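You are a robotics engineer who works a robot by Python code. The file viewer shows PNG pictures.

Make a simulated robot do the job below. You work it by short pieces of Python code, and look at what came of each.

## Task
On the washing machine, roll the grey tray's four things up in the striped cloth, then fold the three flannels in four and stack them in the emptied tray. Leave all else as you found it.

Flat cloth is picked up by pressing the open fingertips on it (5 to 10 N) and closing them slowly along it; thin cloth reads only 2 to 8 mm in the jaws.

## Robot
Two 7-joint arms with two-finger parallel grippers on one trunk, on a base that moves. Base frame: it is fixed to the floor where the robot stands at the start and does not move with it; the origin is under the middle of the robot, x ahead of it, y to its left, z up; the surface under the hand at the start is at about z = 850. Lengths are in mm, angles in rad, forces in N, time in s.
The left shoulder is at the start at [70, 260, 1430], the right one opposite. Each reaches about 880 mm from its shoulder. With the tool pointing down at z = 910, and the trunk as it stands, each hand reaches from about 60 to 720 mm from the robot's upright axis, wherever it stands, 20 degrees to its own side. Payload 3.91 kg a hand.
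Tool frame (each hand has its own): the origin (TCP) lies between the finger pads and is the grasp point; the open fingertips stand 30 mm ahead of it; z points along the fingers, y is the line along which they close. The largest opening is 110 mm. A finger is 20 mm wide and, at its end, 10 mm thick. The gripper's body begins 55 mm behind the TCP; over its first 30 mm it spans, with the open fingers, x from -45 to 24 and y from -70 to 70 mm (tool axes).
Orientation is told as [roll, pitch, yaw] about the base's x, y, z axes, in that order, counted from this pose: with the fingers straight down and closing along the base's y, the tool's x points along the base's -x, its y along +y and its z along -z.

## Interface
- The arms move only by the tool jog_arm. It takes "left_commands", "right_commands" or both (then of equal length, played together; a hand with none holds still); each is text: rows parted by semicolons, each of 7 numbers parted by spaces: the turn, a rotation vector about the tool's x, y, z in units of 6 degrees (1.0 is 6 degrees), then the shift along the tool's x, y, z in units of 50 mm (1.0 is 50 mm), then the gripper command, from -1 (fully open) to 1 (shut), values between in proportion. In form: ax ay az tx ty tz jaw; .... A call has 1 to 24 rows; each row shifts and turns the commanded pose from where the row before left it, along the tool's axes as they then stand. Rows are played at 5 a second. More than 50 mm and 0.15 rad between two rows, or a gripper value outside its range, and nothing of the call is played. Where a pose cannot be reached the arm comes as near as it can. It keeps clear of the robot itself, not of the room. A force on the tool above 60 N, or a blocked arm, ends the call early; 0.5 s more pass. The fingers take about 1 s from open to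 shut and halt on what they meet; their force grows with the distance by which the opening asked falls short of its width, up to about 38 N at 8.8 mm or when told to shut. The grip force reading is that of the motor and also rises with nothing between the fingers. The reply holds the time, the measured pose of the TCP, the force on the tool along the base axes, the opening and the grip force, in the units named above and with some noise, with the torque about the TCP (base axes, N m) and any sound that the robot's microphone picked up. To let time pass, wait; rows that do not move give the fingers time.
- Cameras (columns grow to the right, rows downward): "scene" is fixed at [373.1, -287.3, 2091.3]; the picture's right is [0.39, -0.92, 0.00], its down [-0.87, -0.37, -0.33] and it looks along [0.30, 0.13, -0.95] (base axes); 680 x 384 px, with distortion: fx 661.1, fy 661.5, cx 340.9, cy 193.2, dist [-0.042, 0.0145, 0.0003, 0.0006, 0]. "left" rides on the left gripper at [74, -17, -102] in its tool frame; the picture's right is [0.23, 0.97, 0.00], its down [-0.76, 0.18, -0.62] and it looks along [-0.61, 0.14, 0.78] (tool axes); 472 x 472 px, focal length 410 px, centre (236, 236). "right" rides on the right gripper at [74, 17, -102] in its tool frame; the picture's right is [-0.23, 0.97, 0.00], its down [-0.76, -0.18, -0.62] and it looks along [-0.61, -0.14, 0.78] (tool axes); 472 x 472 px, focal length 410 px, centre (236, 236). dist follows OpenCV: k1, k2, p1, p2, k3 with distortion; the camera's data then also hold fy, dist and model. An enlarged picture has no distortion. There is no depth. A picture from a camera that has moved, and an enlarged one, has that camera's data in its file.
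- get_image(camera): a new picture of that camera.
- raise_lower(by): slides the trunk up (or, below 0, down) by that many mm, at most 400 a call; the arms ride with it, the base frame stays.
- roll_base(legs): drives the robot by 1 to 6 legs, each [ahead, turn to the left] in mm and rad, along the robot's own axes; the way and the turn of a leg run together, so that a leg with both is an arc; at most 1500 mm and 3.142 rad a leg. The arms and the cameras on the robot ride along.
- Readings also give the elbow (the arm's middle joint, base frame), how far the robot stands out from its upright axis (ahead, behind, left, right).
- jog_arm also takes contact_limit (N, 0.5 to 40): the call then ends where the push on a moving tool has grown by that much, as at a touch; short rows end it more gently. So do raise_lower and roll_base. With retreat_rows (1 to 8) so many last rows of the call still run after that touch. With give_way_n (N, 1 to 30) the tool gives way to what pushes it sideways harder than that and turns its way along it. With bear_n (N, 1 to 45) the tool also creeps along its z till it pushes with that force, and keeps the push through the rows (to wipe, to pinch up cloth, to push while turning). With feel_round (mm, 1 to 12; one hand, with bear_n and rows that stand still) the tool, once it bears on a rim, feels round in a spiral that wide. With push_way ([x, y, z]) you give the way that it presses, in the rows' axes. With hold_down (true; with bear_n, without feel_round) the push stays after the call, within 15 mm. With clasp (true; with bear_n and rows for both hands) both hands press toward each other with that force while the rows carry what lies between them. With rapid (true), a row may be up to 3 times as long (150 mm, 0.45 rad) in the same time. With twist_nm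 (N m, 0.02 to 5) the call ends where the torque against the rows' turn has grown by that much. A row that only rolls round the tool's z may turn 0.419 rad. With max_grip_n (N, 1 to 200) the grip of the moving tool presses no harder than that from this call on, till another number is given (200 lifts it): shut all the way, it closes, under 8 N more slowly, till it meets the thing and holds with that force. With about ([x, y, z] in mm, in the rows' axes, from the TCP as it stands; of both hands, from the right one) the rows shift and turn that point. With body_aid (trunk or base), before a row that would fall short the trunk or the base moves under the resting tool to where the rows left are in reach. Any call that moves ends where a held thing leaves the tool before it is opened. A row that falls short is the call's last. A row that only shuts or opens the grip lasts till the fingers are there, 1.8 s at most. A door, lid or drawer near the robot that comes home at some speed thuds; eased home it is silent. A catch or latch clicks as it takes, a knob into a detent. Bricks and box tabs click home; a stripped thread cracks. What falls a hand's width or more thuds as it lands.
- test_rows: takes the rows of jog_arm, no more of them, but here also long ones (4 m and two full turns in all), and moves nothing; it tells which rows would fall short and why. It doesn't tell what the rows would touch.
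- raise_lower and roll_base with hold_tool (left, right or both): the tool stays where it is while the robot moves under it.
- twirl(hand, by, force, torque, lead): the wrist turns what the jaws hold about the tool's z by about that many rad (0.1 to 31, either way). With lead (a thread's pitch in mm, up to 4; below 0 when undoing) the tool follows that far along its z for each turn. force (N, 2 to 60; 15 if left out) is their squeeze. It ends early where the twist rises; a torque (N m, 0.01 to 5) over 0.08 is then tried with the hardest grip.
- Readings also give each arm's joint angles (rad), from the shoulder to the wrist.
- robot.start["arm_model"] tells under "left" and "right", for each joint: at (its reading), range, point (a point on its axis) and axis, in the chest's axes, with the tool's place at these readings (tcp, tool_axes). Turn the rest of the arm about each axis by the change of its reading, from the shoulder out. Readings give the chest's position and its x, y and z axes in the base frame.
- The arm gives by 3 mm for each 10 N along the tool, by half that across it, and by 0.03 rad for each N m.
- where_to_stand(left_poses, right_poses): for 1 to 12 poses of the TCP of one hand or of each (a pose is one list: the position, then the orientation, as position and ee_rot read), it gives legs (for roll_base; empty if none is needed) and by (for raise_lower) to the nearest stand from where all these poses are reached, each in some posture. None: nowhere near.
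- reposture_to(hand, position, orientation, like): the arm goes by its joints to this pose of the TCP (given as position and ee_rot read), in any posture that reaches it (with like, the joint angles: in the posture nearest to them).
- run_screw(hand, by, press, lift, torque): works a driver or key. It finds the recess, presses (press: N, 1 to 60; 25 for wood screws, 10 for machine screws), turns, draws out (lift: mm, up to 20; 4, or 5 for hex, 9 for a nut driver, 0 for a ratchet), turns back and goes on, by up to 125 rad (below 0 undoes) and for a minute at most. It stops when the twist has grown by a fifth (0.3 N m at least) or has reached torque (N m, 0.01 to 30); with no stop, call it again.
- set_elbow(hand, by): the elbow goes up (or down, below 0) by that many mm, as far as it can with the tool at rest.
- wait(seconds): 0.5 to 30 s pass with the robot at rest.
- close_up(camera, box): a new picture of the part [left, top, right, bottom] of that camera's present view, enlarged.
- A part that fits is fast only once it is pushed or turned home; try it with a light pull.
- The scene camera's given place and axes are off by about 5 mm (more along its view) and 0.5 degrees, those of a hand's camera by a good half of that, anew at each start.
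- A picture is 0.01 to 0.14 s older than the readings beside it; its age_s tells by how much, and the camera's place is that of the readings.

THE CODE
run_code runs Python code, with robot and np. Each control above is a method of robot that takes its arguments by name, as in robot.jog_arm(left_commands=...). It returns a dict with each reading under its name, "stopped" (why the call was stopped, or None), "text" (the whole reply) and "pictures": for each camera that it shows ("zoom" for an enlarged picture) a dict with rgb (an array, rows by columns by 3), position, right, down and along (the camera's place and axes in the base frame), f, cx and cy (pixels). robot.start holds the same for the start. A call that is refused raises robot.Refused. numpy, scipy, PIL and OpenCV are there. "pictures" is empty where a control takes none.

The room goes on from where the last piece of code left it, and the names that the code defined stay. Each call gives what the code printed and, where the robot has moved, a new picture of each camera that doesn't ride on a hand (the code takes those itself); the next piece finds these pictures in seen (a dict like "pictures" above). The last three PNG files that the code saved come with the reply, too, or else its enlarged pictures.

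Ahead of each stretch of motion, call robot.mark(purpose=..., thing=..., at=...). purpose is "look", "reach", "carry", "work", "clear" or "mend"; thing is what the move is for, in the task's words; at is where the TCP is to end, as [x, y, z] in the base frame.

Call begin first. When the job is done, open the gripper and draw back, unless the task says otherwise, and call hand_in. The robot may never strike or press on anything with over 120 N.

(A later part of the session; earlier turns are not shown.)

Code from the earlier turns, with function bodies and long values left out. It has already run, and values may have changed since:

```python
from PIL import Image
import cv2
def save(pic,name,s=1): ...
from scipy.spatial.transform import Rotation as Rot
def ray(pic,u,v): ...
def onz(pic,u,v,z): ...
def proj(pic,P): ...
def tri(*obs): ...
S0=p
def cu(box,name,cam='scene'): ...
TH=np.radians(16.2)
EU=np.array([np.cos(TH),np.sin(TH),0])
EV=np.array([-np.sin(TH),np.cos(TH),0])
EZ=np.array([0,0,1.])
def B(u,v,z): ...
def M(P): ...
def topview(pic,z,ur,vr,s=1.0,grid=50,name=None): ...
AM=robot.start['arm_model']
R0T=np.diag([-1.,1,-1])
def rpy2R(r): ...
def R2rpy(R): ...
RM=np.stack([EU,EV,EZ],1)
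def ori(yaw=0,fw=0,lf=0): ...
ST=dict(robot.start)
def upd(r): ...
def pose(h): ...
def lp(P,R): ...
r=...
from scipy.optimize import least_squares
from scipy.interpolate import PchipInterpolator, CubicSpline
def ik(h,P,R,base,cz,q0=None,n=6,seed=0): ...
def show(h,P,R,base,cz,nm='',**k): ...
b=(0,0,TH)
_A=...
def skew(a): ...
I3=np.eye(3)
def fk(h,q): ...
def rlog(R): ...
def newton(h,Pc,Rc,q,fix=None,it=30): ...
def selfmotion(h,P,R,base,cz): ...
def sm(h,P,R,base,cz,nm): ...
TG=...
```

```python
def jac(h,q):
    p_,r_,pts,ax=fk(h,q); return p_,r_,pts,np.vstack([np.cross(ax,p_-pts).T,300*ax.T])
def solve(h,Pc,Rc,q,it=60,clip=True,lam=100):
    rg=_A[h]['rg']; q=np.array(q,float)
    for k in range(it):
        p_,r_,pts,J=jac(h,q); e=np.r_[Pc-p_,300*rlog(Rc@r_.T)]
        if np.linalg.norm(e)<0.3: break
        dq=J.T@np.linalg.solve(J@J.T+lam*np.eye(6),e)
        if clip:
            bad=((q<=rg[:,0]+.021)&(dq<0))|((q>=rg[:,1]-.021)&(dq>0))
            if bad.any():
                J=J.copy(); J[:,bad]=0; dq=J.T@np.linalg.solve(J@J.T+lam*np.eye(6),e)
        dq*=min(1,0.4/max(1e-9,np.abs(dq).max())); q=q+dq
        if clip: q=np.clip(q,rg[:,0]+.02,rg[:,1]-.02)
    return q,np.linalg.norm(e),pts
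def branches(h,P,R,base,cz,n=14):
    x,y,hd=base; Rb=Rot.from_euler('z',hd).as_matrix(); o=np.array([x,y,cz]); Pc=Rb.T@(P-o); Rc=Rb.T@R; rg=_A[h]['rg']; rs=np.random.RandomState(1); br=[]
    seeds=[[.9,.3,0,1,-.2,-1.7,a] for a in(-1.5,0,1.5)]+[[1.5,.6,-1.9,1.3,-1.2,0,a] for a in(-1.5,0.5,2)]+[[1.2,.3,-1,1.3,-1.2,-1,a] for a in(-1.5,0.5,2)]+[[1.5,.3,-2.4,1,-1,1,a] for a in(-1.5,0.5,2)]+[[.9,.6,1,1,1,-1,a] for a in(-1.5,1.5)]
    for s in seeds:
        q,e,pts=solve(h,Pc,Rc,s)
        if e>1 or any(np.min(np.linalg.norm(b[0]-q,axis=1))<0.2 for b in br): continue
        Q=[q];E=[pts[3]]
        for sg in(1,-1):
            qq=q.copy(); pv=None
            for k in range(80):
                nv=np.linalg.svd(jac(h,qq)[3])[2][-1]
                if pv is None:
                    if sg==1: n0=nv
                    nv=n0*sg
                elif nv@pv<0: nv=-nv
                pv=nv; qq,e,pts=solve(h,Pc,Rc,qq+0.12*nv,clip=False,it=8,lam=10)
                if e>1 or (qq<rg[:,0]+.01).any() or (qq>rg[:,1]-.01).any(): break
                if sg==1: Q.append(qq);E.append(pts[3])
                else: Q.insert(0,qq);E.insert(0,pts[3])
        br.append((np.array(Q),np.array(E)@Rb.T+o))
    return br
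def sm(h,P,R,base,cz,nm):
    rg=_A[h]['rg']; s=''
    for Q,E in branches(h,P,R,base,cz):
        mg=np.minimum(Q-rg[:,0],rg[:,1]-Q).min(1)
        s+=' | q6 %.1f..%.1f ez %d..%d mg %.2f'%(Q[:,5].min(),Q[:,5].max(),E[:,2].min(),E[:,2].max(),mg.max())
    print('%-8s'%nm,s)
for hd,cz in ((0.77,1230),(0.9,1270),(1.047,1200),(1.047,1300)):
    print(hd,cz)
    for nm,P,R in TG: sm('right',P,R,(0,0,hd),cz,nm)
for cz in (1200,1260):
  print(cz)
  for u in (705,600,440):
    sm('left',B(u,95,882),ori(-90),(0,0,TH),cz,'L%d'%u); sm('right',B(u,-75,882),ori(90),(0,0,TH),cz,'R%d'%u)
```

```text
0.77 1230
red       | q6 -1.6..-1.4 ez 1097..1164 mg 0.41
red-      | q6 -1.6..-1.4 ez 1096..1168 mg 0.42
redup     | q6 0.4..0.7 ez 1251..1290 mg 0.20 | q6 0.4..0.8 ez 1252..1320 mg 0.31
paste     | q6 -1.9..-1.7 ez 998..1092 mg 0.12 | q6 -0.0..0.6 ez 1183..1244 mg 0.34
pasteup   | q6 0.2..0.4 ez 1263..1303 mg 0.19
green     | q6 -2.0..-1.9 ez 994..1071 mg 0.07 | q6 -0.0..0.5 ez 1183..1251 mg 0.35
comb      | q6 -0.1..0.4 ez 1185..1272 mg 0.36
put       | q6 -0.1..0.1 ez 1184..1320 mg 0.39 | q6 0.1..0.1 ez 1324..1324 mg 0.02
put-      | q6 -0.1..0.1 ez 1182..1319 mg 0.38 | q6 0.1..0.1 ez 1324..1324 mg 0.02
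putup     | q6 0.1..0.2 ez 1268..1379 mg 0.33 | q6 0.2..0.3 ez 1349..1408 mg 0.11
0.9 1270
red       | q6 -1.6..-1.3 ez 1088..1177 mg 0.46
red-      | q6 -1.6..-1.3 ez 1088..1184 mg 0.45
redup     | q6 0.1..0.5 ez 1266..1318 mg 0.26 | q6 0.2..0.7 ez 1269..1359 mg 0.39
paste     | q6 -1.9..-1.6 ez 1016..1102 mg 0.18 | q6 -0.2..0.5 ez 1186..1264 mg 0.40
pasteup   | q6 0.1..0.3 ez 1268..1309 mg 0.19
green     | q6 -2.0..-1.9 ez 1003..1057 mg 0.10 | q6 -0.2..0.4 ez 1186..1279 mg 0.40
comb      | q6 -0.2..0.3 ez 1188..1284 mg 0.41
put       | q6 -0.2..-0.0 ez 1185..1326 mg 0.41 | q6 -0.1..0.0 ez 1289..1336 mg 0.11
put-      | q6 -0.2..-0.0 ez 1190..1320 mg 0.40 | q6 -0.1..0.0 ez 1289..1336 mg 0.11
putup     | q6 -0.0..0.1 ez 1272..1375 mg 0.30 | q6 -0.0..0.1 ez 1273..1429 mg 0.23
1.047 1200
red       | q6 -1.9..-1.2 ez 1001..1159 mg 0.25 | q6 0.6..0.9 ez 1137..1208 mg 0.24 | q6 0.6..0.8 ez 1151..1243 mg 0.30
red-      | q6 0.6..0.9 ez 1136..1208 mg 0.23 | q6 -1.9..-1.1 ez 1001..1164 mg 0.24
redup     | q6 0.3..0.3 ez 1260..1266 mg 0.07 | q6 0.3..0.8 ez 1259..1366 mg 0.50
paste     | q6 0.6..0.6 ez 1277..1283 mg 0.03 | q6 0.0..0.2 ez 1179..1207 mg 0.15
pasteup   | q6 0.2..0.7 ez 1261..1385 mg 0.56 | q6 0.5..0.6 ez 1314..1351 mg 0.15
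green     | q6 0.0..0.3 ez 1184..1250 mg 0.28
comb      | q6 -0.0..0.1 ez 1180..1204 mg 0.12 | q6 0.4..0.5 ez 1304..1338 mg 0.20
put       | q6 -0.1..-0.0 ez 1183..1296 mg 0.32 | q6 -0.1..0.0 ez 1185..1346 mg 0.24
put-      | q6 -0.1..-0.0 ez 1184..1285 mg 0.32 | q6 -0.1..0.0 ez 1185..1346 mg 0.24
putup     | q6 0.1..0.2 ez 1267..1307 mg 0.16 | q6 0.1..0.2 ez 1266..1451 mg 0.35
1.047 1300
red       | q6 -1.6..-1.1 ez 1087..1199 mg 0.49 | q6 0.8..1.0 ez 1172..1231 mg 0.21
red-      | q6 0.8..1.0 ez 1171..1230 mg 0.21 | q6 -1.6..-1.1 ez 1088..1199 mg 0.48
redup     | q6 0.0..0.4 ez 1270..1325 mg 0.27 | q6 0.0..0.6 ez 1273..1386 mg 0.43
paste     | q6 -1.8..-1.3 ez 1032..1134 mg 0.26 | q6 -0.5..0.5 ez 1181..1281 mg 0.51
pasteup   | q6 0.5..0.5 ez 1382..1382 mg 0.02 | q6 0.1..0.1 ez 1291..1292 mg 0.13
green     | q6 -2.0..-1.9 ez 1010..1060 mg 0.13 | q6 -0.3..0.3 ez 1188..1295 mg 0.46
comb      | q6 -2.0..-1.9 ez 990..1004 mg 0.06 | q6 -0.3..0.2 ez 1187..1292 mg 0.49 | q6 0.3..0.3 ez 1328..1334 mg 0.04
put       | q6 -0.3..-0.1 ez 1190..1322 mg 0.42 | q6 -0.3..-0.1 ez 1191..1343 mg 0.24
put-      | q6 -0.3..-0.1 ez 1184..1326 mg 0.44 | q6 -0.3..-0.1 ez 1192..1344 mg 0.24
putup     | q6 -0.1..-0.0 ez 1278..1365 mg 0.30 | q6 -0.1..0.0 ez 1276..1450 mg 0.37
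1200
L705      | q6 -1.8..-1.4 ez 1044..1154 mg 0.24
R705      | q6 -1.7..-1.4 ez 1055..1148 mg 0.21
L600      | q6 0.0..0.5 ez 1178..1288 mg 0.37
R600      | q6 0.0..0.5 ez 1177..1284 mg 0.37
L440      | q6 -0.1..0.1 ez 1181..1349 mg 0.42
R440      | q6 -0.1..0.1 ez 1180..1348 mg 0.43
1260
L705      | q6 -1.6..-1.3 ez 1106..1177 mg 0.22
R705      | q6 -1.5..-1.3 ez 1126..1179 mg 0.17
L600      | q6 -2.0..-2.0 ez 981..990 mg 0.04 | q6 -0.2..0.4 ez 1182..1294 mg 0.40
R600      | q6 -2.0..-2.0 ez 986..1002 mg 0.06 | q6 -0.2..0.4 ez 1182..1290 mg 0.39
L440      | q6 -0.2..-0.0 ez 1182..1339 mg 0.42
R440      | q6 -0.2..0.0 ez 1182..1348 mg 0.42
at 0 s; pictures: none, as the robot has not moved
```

```python
JAW={'left':110.,'right':110.}
def jcmd(w): return float(np.clip(1-2*w/110,-1,1))
def _curve(P0,R0,w0,wps,v,om):
    Ps=[np.array(P0,float)];Rs=[R0];Ws=[w0]
    for w in wps:
        Ps.append(np.array(w[0],float) if w[0] is not None else Ps[-1]); Rs.append(w[1] if len(w)>1 and w[1] is not None else Rs[-1]); Ws.append(w[2] if len(w)>2 and w[2] is not None else Ws[-1])
    d=[max(np.linalg.norm(Ps[i+1]-Ps[i])/v,np.linalg.norm(rlog(Rs[i+1]@Rs[i].T))/om,0.3) for i in range(len(wps))]
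    return np.array(Ps),Rs,np.array(Ws),np.array(d)
def plan(left=None,right=None,v=36,om=0.115,n=None,start=None,ease=True):
    C={}
    for h,w in (('left',left),('right',right)):
        if w:
            P0,R0,w0=(start[h] if start and h in start else (*pose(h),JAW[h])); C[h]=_curve(P0,R0,w0,w,v,om)
    same=len({len(c[3]) for c in C.values()})==1
    if same: dd=np.max([c[3] for c in C.values()],0)
    T=dd.sum() if same else max(c[3].sum() for c in C.values())
    N=n or int(np.ceil(T+(1.5 if ease else 0)))
    while True:
        sp=np.ones(N)
        if ease and N>=3: sp[0]=.5; sp[-1]=.35
        if ease and N>=6: sp[1]=.9; sp[-2]=.75
        s=np.r_[0,np.cumsum(sp)]/sp.sum(); out={}; ok=True
        for h,(Ps,Rs,Ws,d) in C.items():
            if same: d=dd
            t=np.r_[0,np.cumsum(d)]/d.sum(); PM=PchipInterpolator(t,Ps@RM)(s)@RM.T; W=np.interp(s,t,Ws); RR=[]
            for x in s:
                i=min(np.searchsorted(t,x,side='right')-1,len(d)-1); f=(x-t[i])/(t[i+1]-t[i])
                RR.append(Rot.from_rotvec(f*rlog(Rs[i+1]@Rs[i].T)).as_matrix()@Rs[i])
            out[h]=list(zip(PM,RR,W))
            if max(np.linalg.norm(np.diff(PM,axis=0),axis=1))>48.5 or max(np.linalg.norm(rlog(RR[i+1]@RR[i].T)) for i in range(N))>0.145: ok=False
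        if ok: return out
        N+=1
def rows(seq):
    out=[]
    for (P0,R0,_),(P1,R1,w) in zip(seq[:-1],seq[1:]):
        a=rlog(R0.T@R1)/np.radians(6); t=R0.T@(P1-P0)/50
        out.append(' '.join('%.4f'%x for x in (*a,*t,jcmd(w))))
    return out
def brief(r=None):
    r=r or ST; s='t=%.1f stopped=%s'%(ST['clock'],r.get('stopped'))
    for h in('left','right'):
        P,R=pose(h); Rm=RM.T@R
        s+='\n %s uvz %s z^ %s yaw %.0f w %.1f gf %.1f F %s elbow %s q %s'%(h[0],M(P),np.round(Rm[:,2],2).tolist(),np.degrees(np.arctan2(-Rm[0,1],Rm[1,1])),ST[h+'_grip_width'],ST[h+'_grasp_force'],M(ST[h+'_ft_force']),M(ST[h+'_elbow']),np.round(ST[h+'_joint angles'],2).tolist())
    print(s+'\n base %s chest z %.0f'%(ST['robot x, y, heading'],ST['chest position'][2]))
def test(pl):
    kw={h+'_commands':'; '.join(rows(s)[:24]) for h,s in pl.items()}
    r=robot.test_rows(**kw); print('TEST (%d rows):'%(len(list(pl.values())[0])-1),r['text']); return r
def run(pl,quiet=False,**kw):
    RW={h:rows(s) for h,s in pl.items()}; N=len(list(RW.values())[0]); k=int(np.ceil(N/24)); m=int(np.ceil(N/k))
    for i in range(0,N,m):
        r=upd(robot.jog_arm(**{h+'_commands':'; '.join(x[i:i+m]) for h,x in RW.items()},**kw))
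        for h in pl: JAW[h]=pl[h][min(i+m,N)][2]
        if r['stopped']: break
    extra=[l for l in r['text'].split('\n') if not any(l.startswith(k_) for k_ in robot.start.keys())]
    if extra: print('  >>',' | '.join(extra))
    if not quiet: brief(r)
    return r
def oriB(yaw=0,fw=0,lf=0): return RM.T@ori(yaw,fw,lf)
pl=plan(left=[(np.array([500,200,1060.]),oriB(0,40)),(np.array([420,235,1225.]),oriB(0,88))])
test(pl)
```

```text
TEST (15 rows): left hand would fall short: row 12, 13, 14, 15 (row 12: joint 4 at its end (1 is at the shoulder); short by 6.0 mm and 0.017 rad; the last pose is in reach with the trunk moved by -450.0 mm; with body_aid the robot looks for a place from which the rows are in reach)
at 0 s; pictures: scene
```

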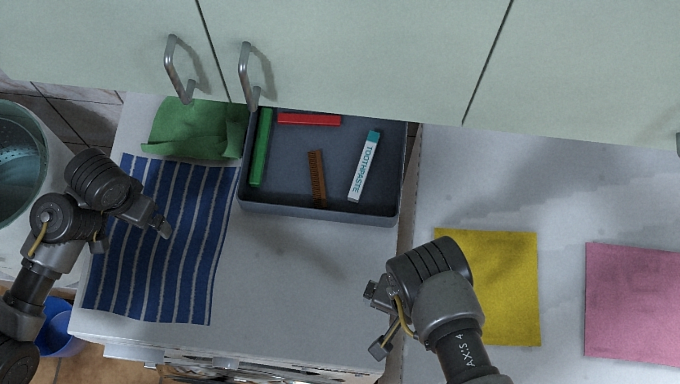

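```python
Pk=np.array([465,225,1240.])
pl=plan(left=[(np.array([520,200,1080.]),oriB(0,38)),(Pk,oriB(0,90))])
r=test(pl)
if 'short' not in r['text']:
    robot.mark(purpose='look',thing='wall cupboards over the tray (idle arm tucked in)',at=Pk.tolist())
    r=run(pl); print(list(r['pictures']))
    L1=robot.get_image(camera='left')['pictures']['left']; save(L1,'l.png',2)
```

```text
TEST (16 rows): left hand would fall short: row 15, 16 (row 15: joint 4, 6 at its end (1 is at the shoulder); short by 13.0 mm and 0.052 rad; another posture of the arm reaches the last pose; with body_aid the robot looks for a place from which the rows are in reach)
at 0 s; pictures: scene
```

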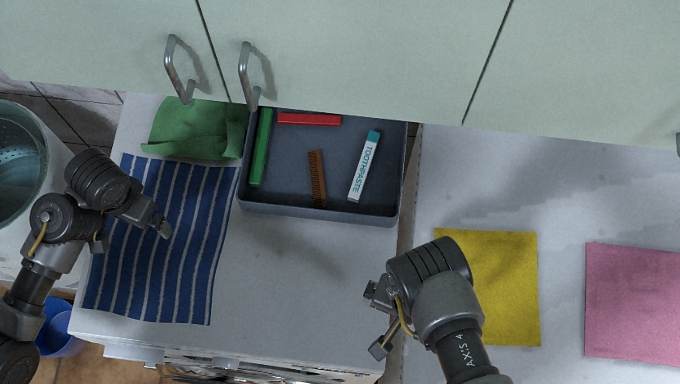

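```python
for Pk,mid,t in (([465,225,1240],([530,200,1060],50),90),([490,240,1200],([535,210,1060],50),95),([490,250,1160],([535,210,1050],50),100),([470,260,1180],([535,220,1050],55),100),([450,260,1140],([520,220,1040],55),100)):
    pl=plan(left=[(np.array(mid[0],float),oriB(0,mid[1])),(np.array(Pk,float),oriB(0,t))]); print(Pk,t); test(pl)
    R=oriB(0,t); c=np.array(Pk)+R@np.array([74,-17,-102]); cm=M(c); print('  cam',cm,'elev needed',[np.degrees(np.arctan2(z-cm[2],(u-cm[0])/0.96)).round() for u,z in((640,1340),(600,1420),(570,1480))],'max',t-90+47)
```

```text
[465, 225, 1240] 90
TEST (16 rows): left hand would fall short: row 14, 16 (row 14: joint 6 at its end (1 is at the shoulder); short by 7.0 mm and 0.017 rad; another posture of the arm reaches the last pose; with body_aid the robot looks for a place from which the rows are in reach)
  cam [ 406.6   98.5 1166. ] elev needed [np.float64(36.0), np.float64(52.0), np.float64(62.0)] max 47
[490, 240, 1200] 95
TEST (16 rows): every row is in reach
  cam [ 441.4  104.  1117.4] elev needed [np.float64(47.0), np.float64(61.0), np.float64(70.0)] max 52
[490, 250, 1160] 100
TEST (17 rows): every row is in reach
  cam [ 451.4  111.5 1069.4] elev needed [np.float64(54.0), np.float64(66.0), np.float64(73.0)] max 57
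[470, 260, 1180] 100
TEST (17 rows): every row is in reach
  cam [ 435.   126.7 1089.4] elev needed [np.float64(50.0), np.float64(63.0), np.float64(70.0)] max 57
[450, 260, 1140] 100
TEST (17 rows): every row is in reach
  cam [ 415.8  132.2 1049.4] elev needed [np.float64(51.0), np.float64(63.0), np.float64(70.0)] max 57
at 0 s; pictures: scene
```

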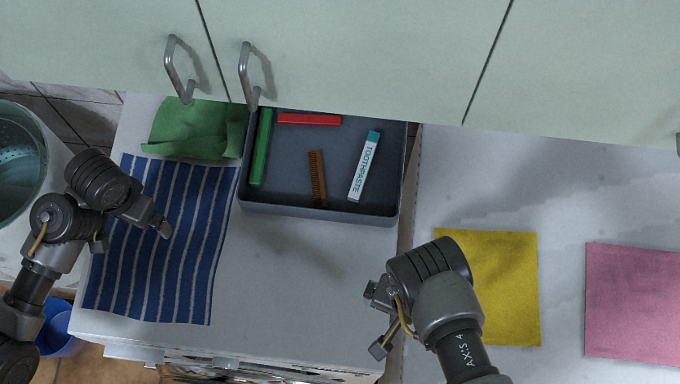

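```python
Pk=np.array([455,265,1190.])
pl=plan(left=[(np.array([530,220,1055.]),oriB(0,55)),(Pk,oriB(0,103))])
r=test(pl)
if 'short' not in r['text']:
    robot.mark(purpose='look',thing='wall cupboards over the tray (idle arm tucked in)',at=Pk.tolist())
    r=run(pl); print(list(r['pictures']),pose('left')[0])
    L1=robot.get_image(camera='left')['pictures']['left']; save(L1,'l.png',2)
```

```text
TEST (18 rows): every row is in reach
  >> left joints allow a turn about the tool's z of: [2.967, -2.967]
t=4.2 stopped=None
 l uvz [ 510.6  128.2 1190.6] z^ [0.94, -0.27, 0.22] yaw -16 w 110.0 gf 0.0 F [-0.8 -1.5 -2.4] elbow [ 233.1  433.2 1122. ] q [0.06, 0.69, -1.07, 2.29, 1.19, -0.16, 0.03]
 r uvz [ 455.8 -463.7 1057.7] z^ [-0.0, 0.0, -1.0] yaw -16 w 110.0 gf 0.0 F [ 0.4 -0.1  0. ] elbow [ 250.9 -548.8 1400. ] q [1.51, 0.62, -1.85, 1.43, -1.25, -0.0, 2.38]
 base [-1.8, 4.6, -0.003] chest z 1430
[] [ 454.6  265.6 1190.6]
at 4 s; pictures: scene, l.png
```

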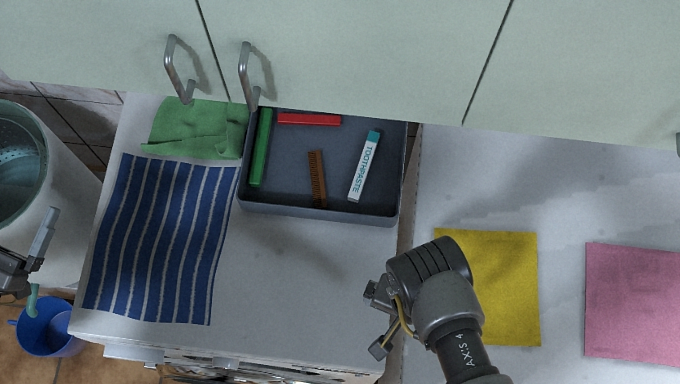

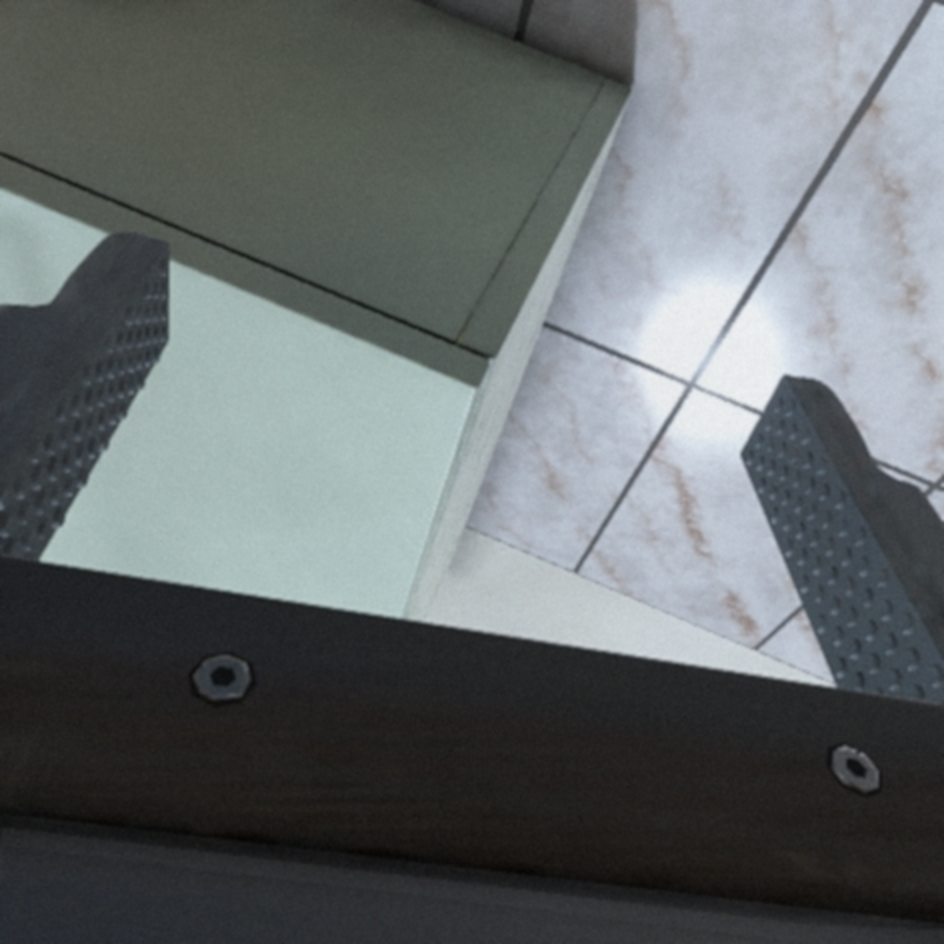

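```python
c=M(S0['position']); e=M(onz(S0,577/2.5,256/2.5,850))
nrm=np.array([e[2]-c[2],0,-(e[0]-c[0])]); 
for u,v in ((476,387),(0,187)):
    o,d=ray(L1,u/2,v/2); o=M(o); d=M(d); t=((c-o)@nrm)/(d@nrm); Pc=o+t*d; print('front edge',Pc)
print('wall corner',M(onz(L1,631/2,85/2,Pc[2])))
S1=seen['scene']
topview(S1,850,(300,950),(-480,350),1.6,name='t.png')
Z4=cu([110,80,270,200],'z2.png'); Z5=cu([60,130,260,350],'z3.png')
```

```text
front edge [ 649.9  110.8 1316.9]
front edge [ 650.2  -92.5 1316.2]
wall corner [ 942.5  112.4 1316.2]
at 4 s; pictures: t.png, z2.png, z3.png
```

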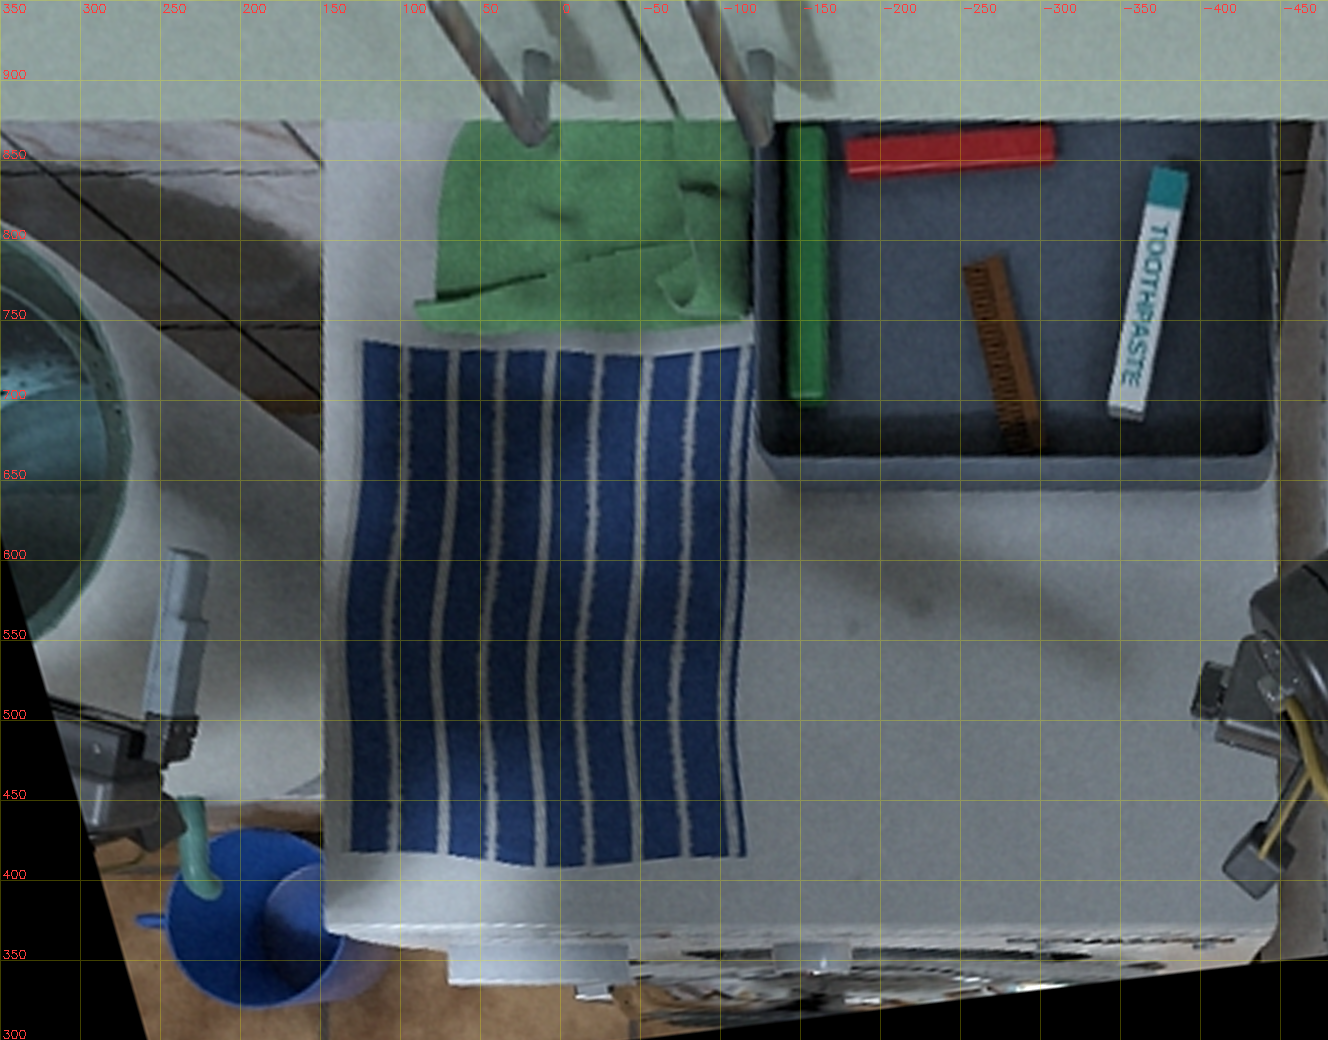

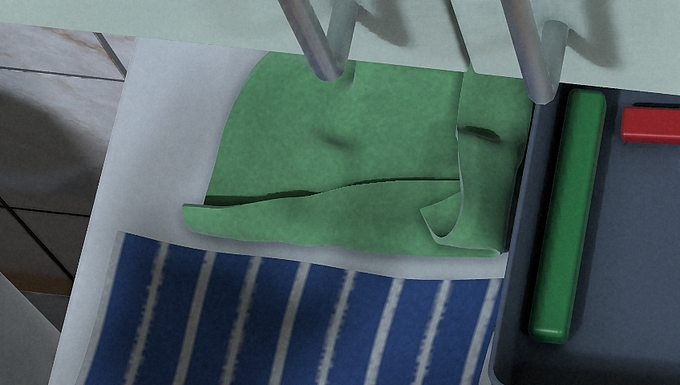

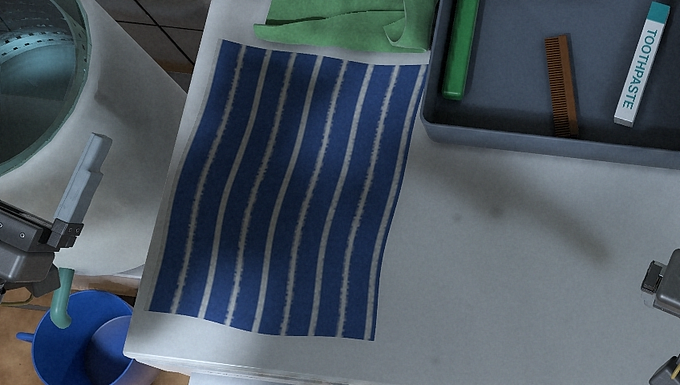

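```python
def boxd(p,lo,hi): return np.linalg.norm(np.maximum(0,np.maximum(np.array(lo)-p,p-np.array(hi))),axis=-1)
def cab(pts):
    pm=pts@RM; seg=np.vstack([np.linspace(pm[i],pm[i+1],10) for i in (1,3,4)] if False else [np.linspace(pm[1],pm[3],10),np.linspace(pm[3],pm[4],12),np.linspace(pm[4],pm[5],4)])
    d=boxd(seg,(650,-3000,1316),(1000,111,2100))
    for v in(-147,-230,-765,-850): d=np.minimum(d,boxd(seg,(612,v-6,1350),(650,v+6,1480)))
    return d.min()
def world(h,q,base,cz):
    x,y,hd=base; return fk(h,np.array(q,float))[2]@Rot.from_euler('z',hd).as_matrix().T+np.array([x,y,cz])
def sm(h,P,R,base,cz,nm):
    rg=_A[h]['rg']; s=''
    for Q,E in branches(h,P,R,base,cz):
        mg=np.minimum(Q-rg[:,0],rg[:,1]-Q).min(1); cl=[cab(world(h,q,base,cz)) for q in Q]
        s+=' | q6 %.1f..%.1f q7 %.1f ez %d..%d mg %.2f cab %d..%d'%(Q[:,5].min(),Q[:,5].max(),Q[mg.argmax(),6],E[:,2].min(),E[:,2].max(),mg.max(),min(cl),max(cl))
    print('%-8s'%nm,s)
def now_base(): b=ST['robot x, y, heading']; return (b[0],b[1],b[2]),ST['chest position'][2]
Pn,Rn=pose('right')
for cz in(1430,1300,1200): sm('right',Pn,Rn,(0,0,0.83),cz,'hold%d'%cz)
TG=(('look',B(640,-360,1000),ori(-10,15)),('red',B(855,-240,885),ori(90,10)),('redup',B(820,-240,962),ori(90,20)),('paste',B(765,-366,885),ori(-10,15)),('pasteup',B(740,-350,965),ori(0,15)),('green',B(785,-160,885),ori(0,15)),('greenup',B(760,-160,965),ori(0,15)),('comb',B(730,-280,885),ori(13,15)),('put',B(580,10,885),ori(90,0,15)),('putup',B(620,-110,965),ori(60,8,12)))
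for hd,cz in ((0.83,1200),(0.83,1250)):
    print(hd,cz)
    for nm,P,R in TG: sm('right',P,R,(0,0,hd),cz,nm)
```

```text
hold1430  | q6 -0.2..-0.0 q7 2.4 ez 1370..1557 mg 0.52 cab 124..192
hold1300  | q6 0.1..0.2 q7 2.5 ez 1362..1545 mg 0.38 cab 76..201
hold1200  | q6 0.4..0.5 q7 2.5 ez 1340..1494 mg 0.25 cab 203..205
0.83 1200
look      | q6 -0.1..0.2 q7 2.6 ez 1241..1454 mg 0.39 cab 94..109
red       | q6 -1.7..-0.7 q7 -0.7 ez 1004..1171 mg 0.44 cab 156..243 | q6 0.3..0.5 q7 0.5 ez 1147..1213 mg 0.37 cab 124..172 | q6 0.3..0.6 q7 2.5 ez 1147..1231 mg 0.39 cab 110..172
redup     | q6 -2.0..-1.9 q7 -1.6 ez 970..1005 mg 0.11 cab 175..175 | q6 -0.3..0.1 q7 0.7 ez 1179..1285 mg 0.37 cab 72..102 | q6 -0.3..0.3 q7 2.1 ez 1195..1352 mg 0.51 cab 45..100
paste     | q6 -2.0..-1.9 q7 -0.2 ez 934..975 mg 0.14 cab 247..247 | q6 -0.4..0.1 q7 2.3 ez 1116..1235 mg 0.42 cab 141..177
pasteup   | q6 -0.2..0.0 q7 2.2 ez 1200..1254 mg 0.21 cab 89..91 | q6 0.3..0.3 q7 2.9 ez 1384..1391 mg 0.08 cab 62..65
green     | q6 -2.0..-1.9 q7 0.0 ez 927..965 mg 0.13 cab 247..247 | q6 -0.4..0.1 q7 2.5 ez 1135..1264 mg 0.42 cab 99..173
greenup   | q6 -0.2..0.1 q7 2.6 ez 1217..1312 mg 0.30 cab 63..90
comb      | q6 -2.0..-2.0 q7 -0.4 ez 900..906 mg 0.02 cab 247..247 | q6 -0.4..-0.1 q7 2.2 ez 1128..1242 mg 0.39 cab 141..173 | q6 0.1..0.1 q7 2.9 ez 1317..1331 mg 0.06 cab 66..68
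put       | q6 -0.2..0.0 q7 1.6 ez 1122..1290 mg 0.51 cab 79..183 | q6 -0.1..-0.0 q7 2.1 ez 1244..1322 mg 0.14 cab 148..176
putup     | q6 -0.1..0.0 q7 2.0 ez 1204..1310 mg 0.34 cab 110..114 | q6 -0.1..0.1 q7 2.3 ez 1288..1427 mg 0.33 cab 83..111
0.83 1250
look      | q6 -0.2..0.1 q7 2.6 ez 1242..1469 mg 0.41 cab 89..102
red       | q6 -1.6..-0.8 q7 -2.4 ez 1044..1185 mg 0.56 cab 148..243 | q6 0.5..0.7 q7 0.5 ez 1160..1228 mg 0.38 cab 112..165 | q6 0.5..0.7 q7 2.5 ez 1156..1229 mg 0.29 cab 111..171
redup     | q6 -1.9..-1.8 q7 -1.7 ez 999..1050 mg 0.21 cab 175..175 | q6 -0.5..0.1 q7 0.7 ez 1176..1310 mg 0.44 cab 57..107 | q6 -0.5..0.2 q7 2.1 ez 1185..1360 mg 0.51 cab 33..104
paste     | q6 -1.8..-1.7 q7 -0.2 ez 970..1019 mg 0.26 cab 247..247 | q6 -0.6..0.1 q7 2.3 ez 1112..1267 mg 0.55 cab 123..186
pasteup   | q6 -0.3..0.0 q7 2.2 ez 1205..1291 mg 0.32 cab 81..92 | q6 0.2..0.2 q7 2.9 ez 1398..1401 mg 0.06 cab 50..51
green     | q6 -1.8..-1.8 q7 0.1 ez 963..1009 mg 0.25 cab 247..247 | q6 -0.6..0.1 q7 2.5 ez 1126..1282 mg 0.48 cab 84..180 | q6 -0.6..0.2 q7 -2.4 ez 1123..1302 mg 0.48 cab 77..181
greenup   | q6 -0.3..0.1 q7 2.6 ez 1218..1338 mg 0.37 cab 49..91
comb      | q6 -2.0..-1.9 q7 -0.4 ez 936..976 mg 0.15 cab 247..247 | q6 -0.5..-0.1 q7 2.1 ez 1121..1274 mg 0.51 cab 122..177 | q6 0.0..0.0 q7 3.0 ez 1329..1336 mg 0.02 cab 54..56
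put       | q6 -0.3..-0.0 q7 1.5 ez 1118..1305 mg 0.56 cab 62..183 | q6 -0.3..-0.1 q7 2.1 ez 1244..1333 mg 0.16 cab 135..173
putup     | q6 -0.2..-0.1 q7 1.9 ez 1207..1338 mg 0.40 cab 93..108 | q6 -0.2..-0.0 q7 2.3 ez 1294..1428 mg 0.35 cab 70..105
at 4 s; pictures: none, as the robot has not moved
```

```python
robot.mark(purpose='reach',thing='toothpaste in the grey tray',at=B(765,-366,885).tolist())
r=upd(robot.roll_base(legs=[[0,0.8]],hold_tool='right')); brief(r); print(r['text'][-300:])
if not r['stopped']:
    r=upd(robot.raise_lower(by=-230,hold_tool='right')); brief(r); print(r['text'][-300:])
```

```text
t=11.5 stopped=None
 l uvz [ 263.7  454.8 1189.9] z^ [0.85, 0.48, 0.22] yaw 30 w 110.0 gf 0.0 F [ 0.7 -1.9 -2.5] elbow [-148.3  468.  1122. ] q [0.06, 0.69, -1.07, 2.29, 1.18, -0.16, 0.03]
 r uvz [ 455.4 -463.7 1058.5] z^ [0.0, 0.0, -1.0] yaw -16 w 110.0 gf 0.1 F [0.3 0.  0.1] elbow [ 272.  -562.2 1433. ] q [1.44, 1.94, -1.93, 1.98, -1.1, -0.14, 2.37]
 base [-1.4, 1.2, 0.798] chest z 1430
101, -0.143, 2.365]
right_elbow: [418.0, -464.0, 1433.0]
trunk travel left (down, up): [-940.0, 0.0]
robot x, y, heading: [-1.4, 1.2, 0.798]
stands out: [490.0, 280.0, 560.0, 690.0]
chest position: [0.0, -0.3, 1429.6]
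chest axes: [[0.696, 0.718, 0.0002], [-0.718, 0.696, 0.0001], [0.0, -0.0002, 1.0]]
t=15.5 stopped=None
 l uvz [264.1 454.7 960.1] z^ [0.85, 0.48, 0.22] yaw 30 w 110.0 gf 0.0 F [ 0.8 -1.9 -2.2] elbow [-148.3  468.1  892. ] q [0.06, 0.69, -1.07, 2.29, 1.18, -0.16, 0.03]
 r uvz [ 455.6 -463.6 1059.2] z^ [0.0, 0.0, -1.0] yaw -16 w 110.0 gf 0.1 F [0. 0. 0.] elbow [ 229.2 -544.6 1333. ] q [0.92, 2.17, -0.89, 2.12, -1.47, 0.35, 2.47]
 base [-1.4, 1.2, 0.798] chest z 1200
0.354, 2.466]
right_elbow: [372.0, -459.0, 1333.0]
trunk travel left (down, up): [-710.0, 230.0]
robot x, y, heading: [-1.4, 1.2, 0.798]
stands out: [490.0, 280.0, 560.0, 680.0]
chest position: [0.1, -0.1, 1199.6]
chest axes: [[0.6963, 0.7178, 0.0], [-0.7178, 0.6963, 0.0001], [0.0001, -0.0001, 1.0]]
at 16 s; pictures: scene
```

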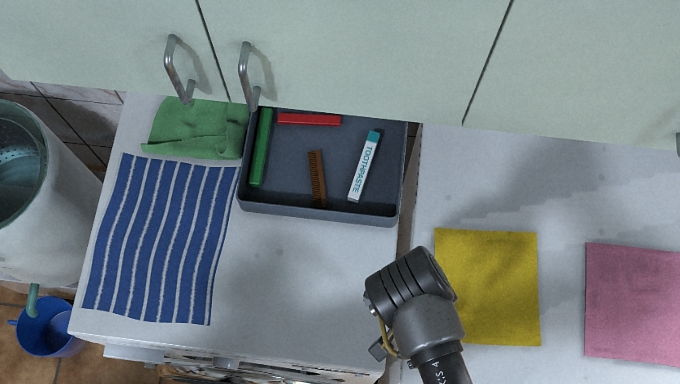

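```python
def hand(h,name=None,s=2):
    p_=robot.get_image(camera=h)['pictures'][h]
    if name: save(p_,name,s)
    return p_
def clr():
    b,cz=now_base(); return {h:round(cab(world(h,ST[h+'_joint angles'],b,cz))) for h in('left','right')}
pl=plan(right=[(B(670,-345,1000),ori(-10,15),60)])
r=test(pl)
if 'short' not in r['text']:
    r=run(pl); print(clr())
    R1=hand('right','r.png'); topview(R1,870,(600,950),(-480,-80),2.5,name='t1.png')
```

```text
TEST (9 rows): every row is in reach
  >> right joints allow a turn about the tool's z of: [0.349, -5.934]
t=17.8 stopped=None
 l uvz [264.2 454.9 959.9] z^ [0.85, 0.48, 0.22] yaw 30 w 110.0 gf 0.0 F [ 0.7 -2.  -2. ] elbow [-148.3  468.1  892. ] q [0.06, 0.69, -1.07, 2.29, 1.18, -0.15, 0.04]
 r uvz [ 669.7 -345.7  998.9] z^ [0.25, -0.01, -0.97] yaw -10 w 59.7 gf 0.0 F [0.2 0.2 0.1] elbow [ 414.5 -476.6 1310. ] q [-0.21, 1.89, 0.01, 1.82, -1.13, 0.06, 2.61]
 base [-1.4, 1.2, 0.798] chest z 1200
{'left': 723, 'right': 80}
at 18 s; pictures: scene, r.png, t1.png
```

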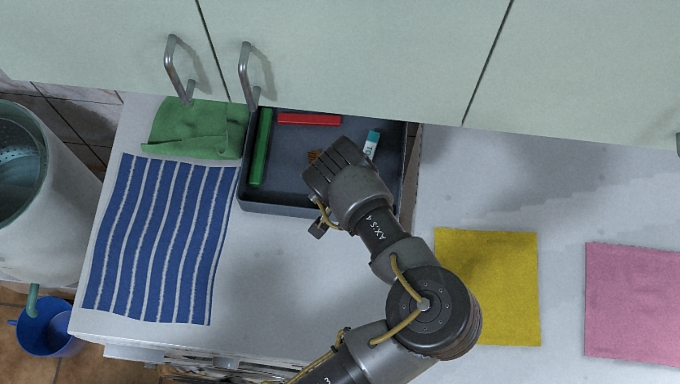

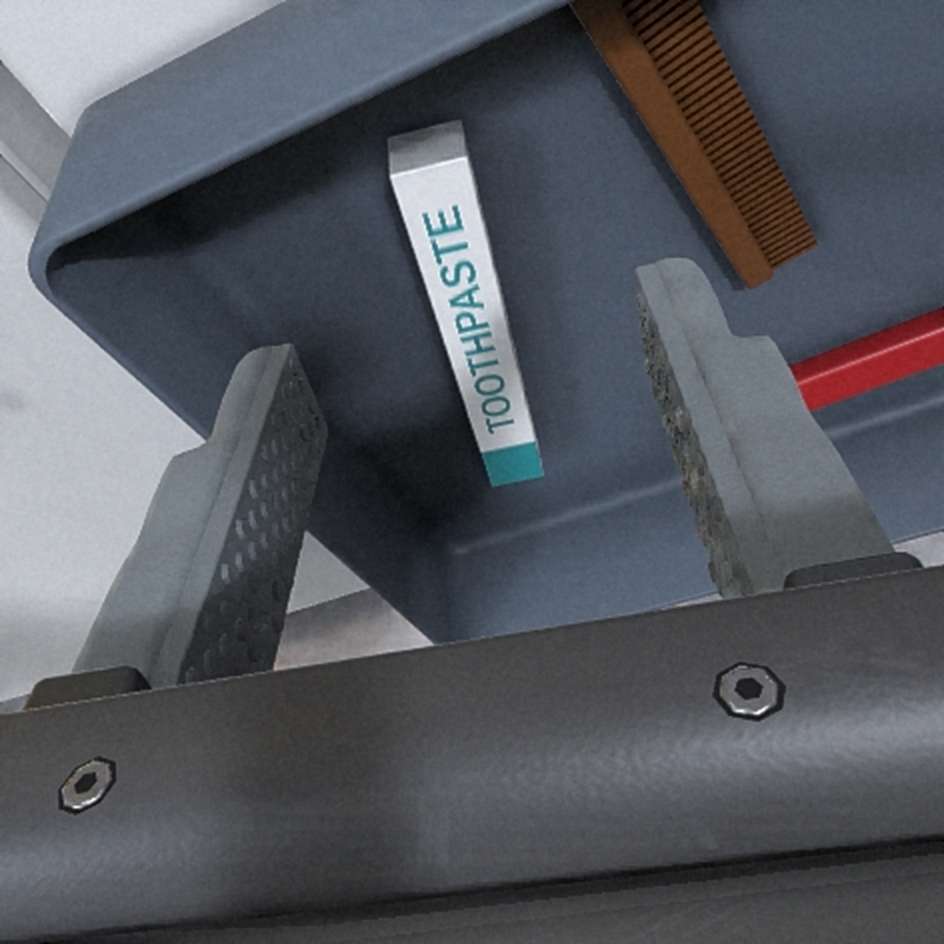

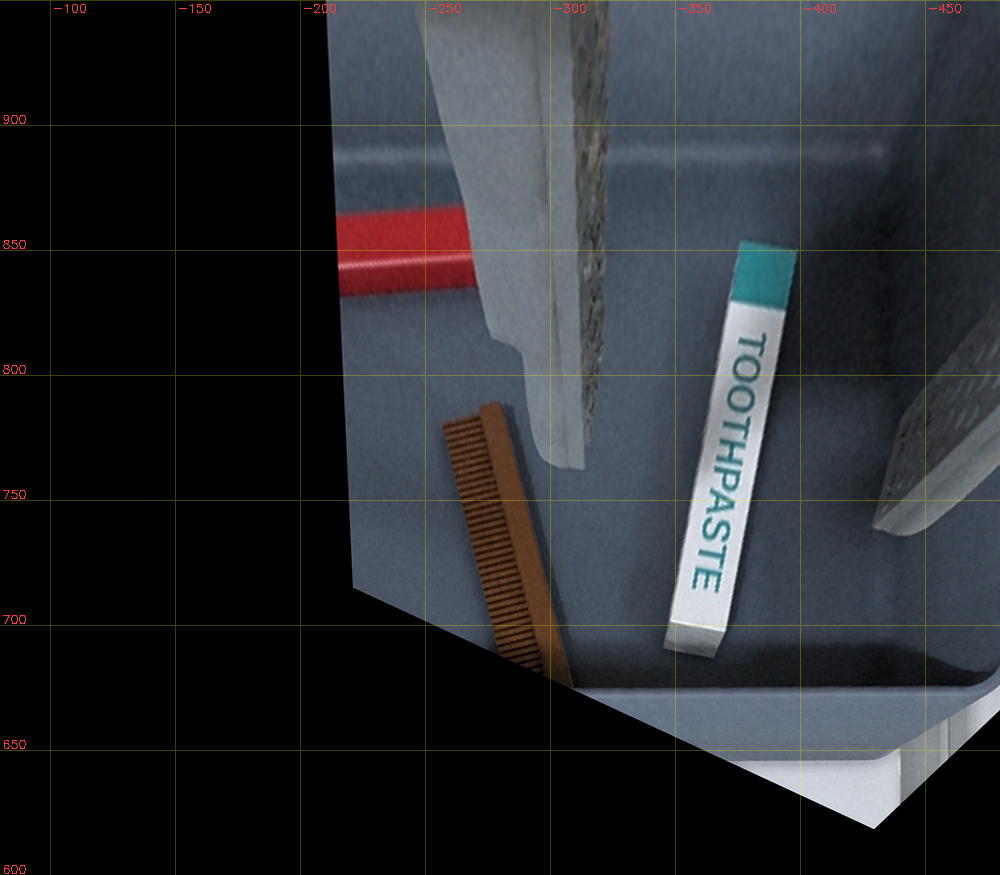

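```python
pl=plan(right=[(B(730,-362,978),ori(-10,15),56),(B(760,-369,935),ori(-10.3,15),50)])
r=run(pl); print(clr())
R2=hand('right','r.png'); save(R1,'r1.png',2)
```

```text
>> right joints allow a turn about the tool's z of: [0.524, -6.283]
t=19.4 stopped=None
 l uvz [264.  454.9 959.8] z^ [0.85, 0.48, 0.22] yaw 30 w 110.0 gf 0.0 F [ 0.7 -2.1 -2. ] elbow [-148.3  468.1  892. ] q [0.06, 0.69, -1.07, 2.29, 1.18, -0.15, 0.04]
 r uvz [ 760.2 -368.2  935.2] z^ [0.26, 0.01, -0.96] yaw -10 w 51.5 gf 0.0 F [-0.  -0.1  0.2] elbow [ 478.8 -420.3 1292. ] q [-0.8, 2.0, 0.22, 1.39, -0.78, 0.22, 2.49]
 base [-1.4, 1.2, 0.798] chest z 1200
{'left': 723, 'right': 101}
at 19 s; pictures: scene, r.png, r1.png
```

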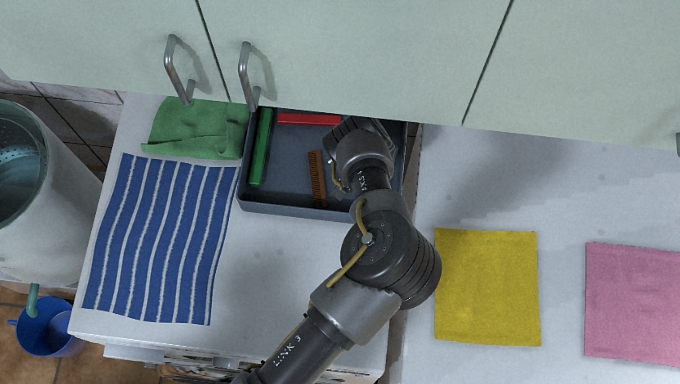

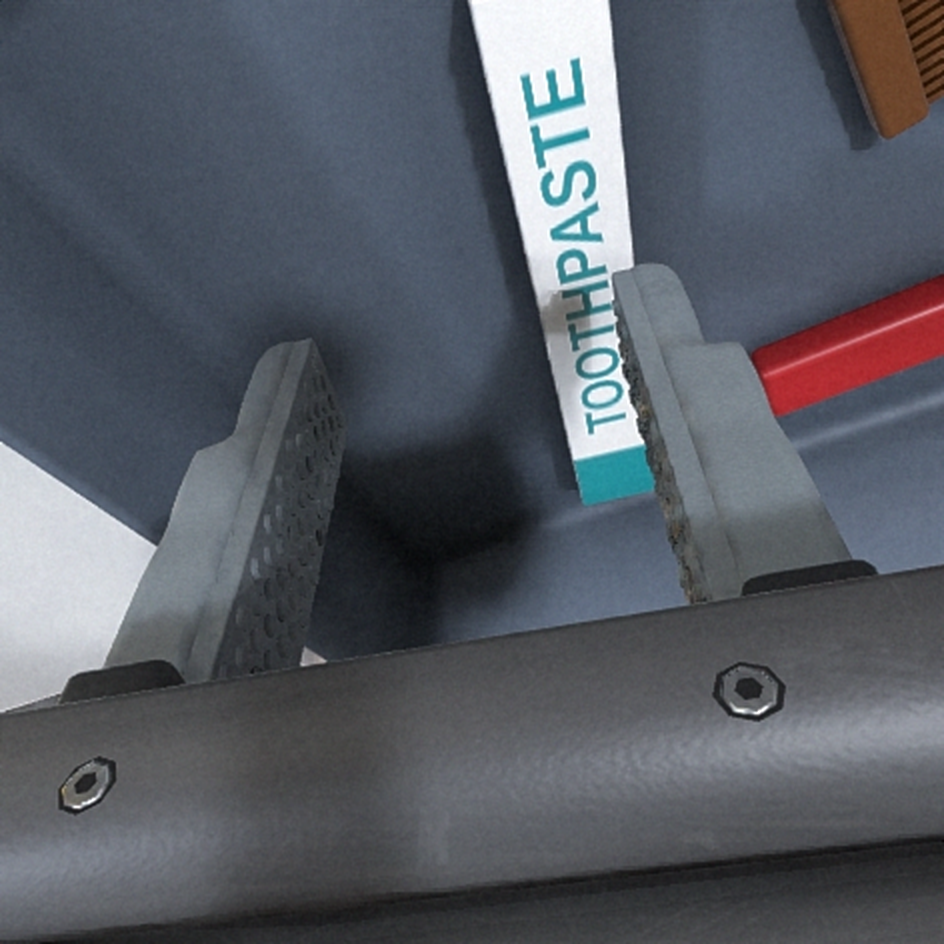

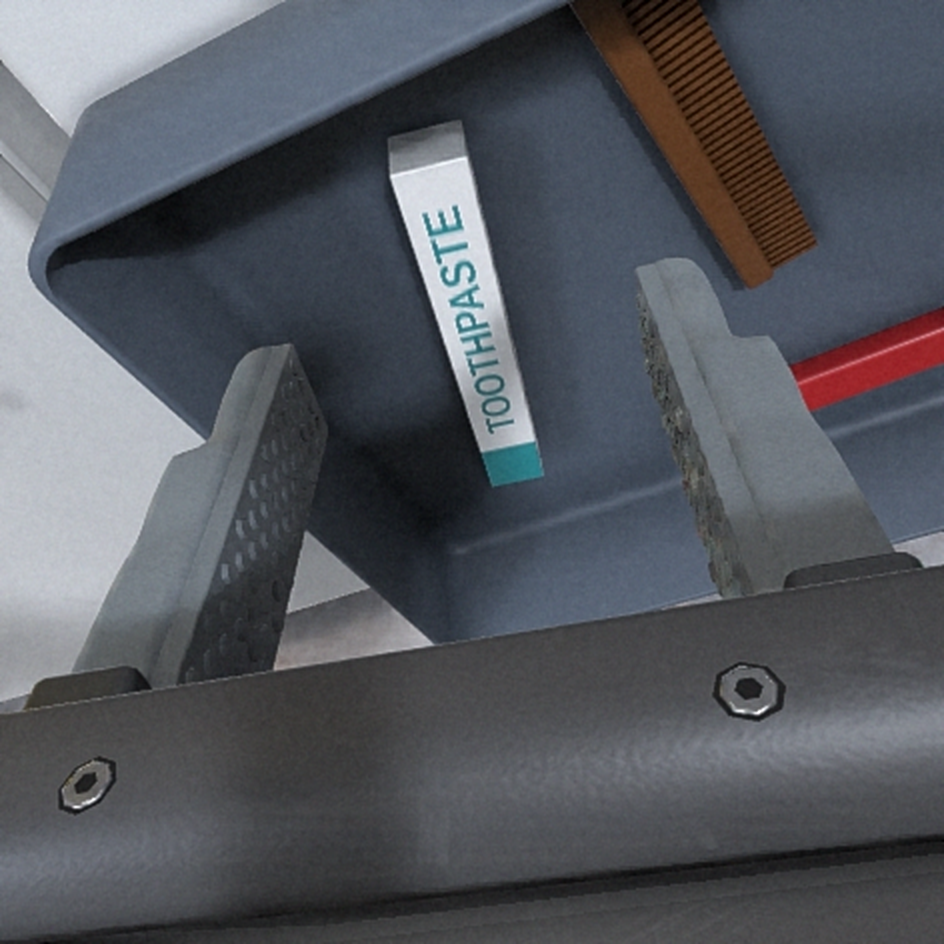

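```python
def h2(u,v): return (u/2-.25,v/2-.25)
def trm(*obs): P,e=tri(*obs); return M(P),np.round(e,1)
print('cap far L',trm((R1,*h2(491,487)),(R2,*h2(584,505))))
print('cap near L',trm((R1,*h2(482,453)),(R2,*h2(574,461))))
print('E corner',trm((R1,*h2(424,213)),(R2,*h2(520,75))))
print('E corner2',trm((R1,*h2(459,205)),(R2,*h2(579,58))))
print('comb tip',trm((R1,*h2(752,289)),(R2,*h2(886,139))))
print('far corner glint',trm((R1,*h2(458,551)),(R2,*h2(430,566))))
for nm,pic in (('R1',R1),('R2',R2)): print(nm,M(pic['position']),pic['age_s'])
P,R=pose('right')
im=np.array(Image.fromarray(R2['rgb']).resize((944,944),Image.LANCZOS))
for y in(-25.7,25.7):
    for x in(-10,10):
        for z in (30,0):
            u,v=proj(R2,P+R@np.array([x,y,z]))[0]*2+.5; cv2.circle(im,(int(u),int(v)),3,(255,0,0),-1)
Image.fromarray(im).save('r.png')
topview(R2,872,(680,920),(-480,-240),3,name='t1.png')
```

```text
cap far L (array([ 637. , -334.4, 1035.1]), array([0.8, 0.8]))
cap near L (array([ 625.4, -331.8, 1043.5]), array([3.2, 3.2]))
E corner (array([ 705.2, -350.7,  910.8]), array([17.3, 17.3]))
E corner2 (array([ 704.6, -342.4,  914.3]), array([16.7, 16.7]))
comb tip (array([ 795.7, -278.1,  864.1]), array([0.3, 0.3]))
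far corner glint (array([ 906.3, -437.6,  859.6]), array([0.6, 0.6]))
R1 [ 576.8 -315.8 1080.6] 0.038
R2 [ 666.3 -339.4 1016.3] 0.043
at 19 s; pictures: r.png, t1.png
```

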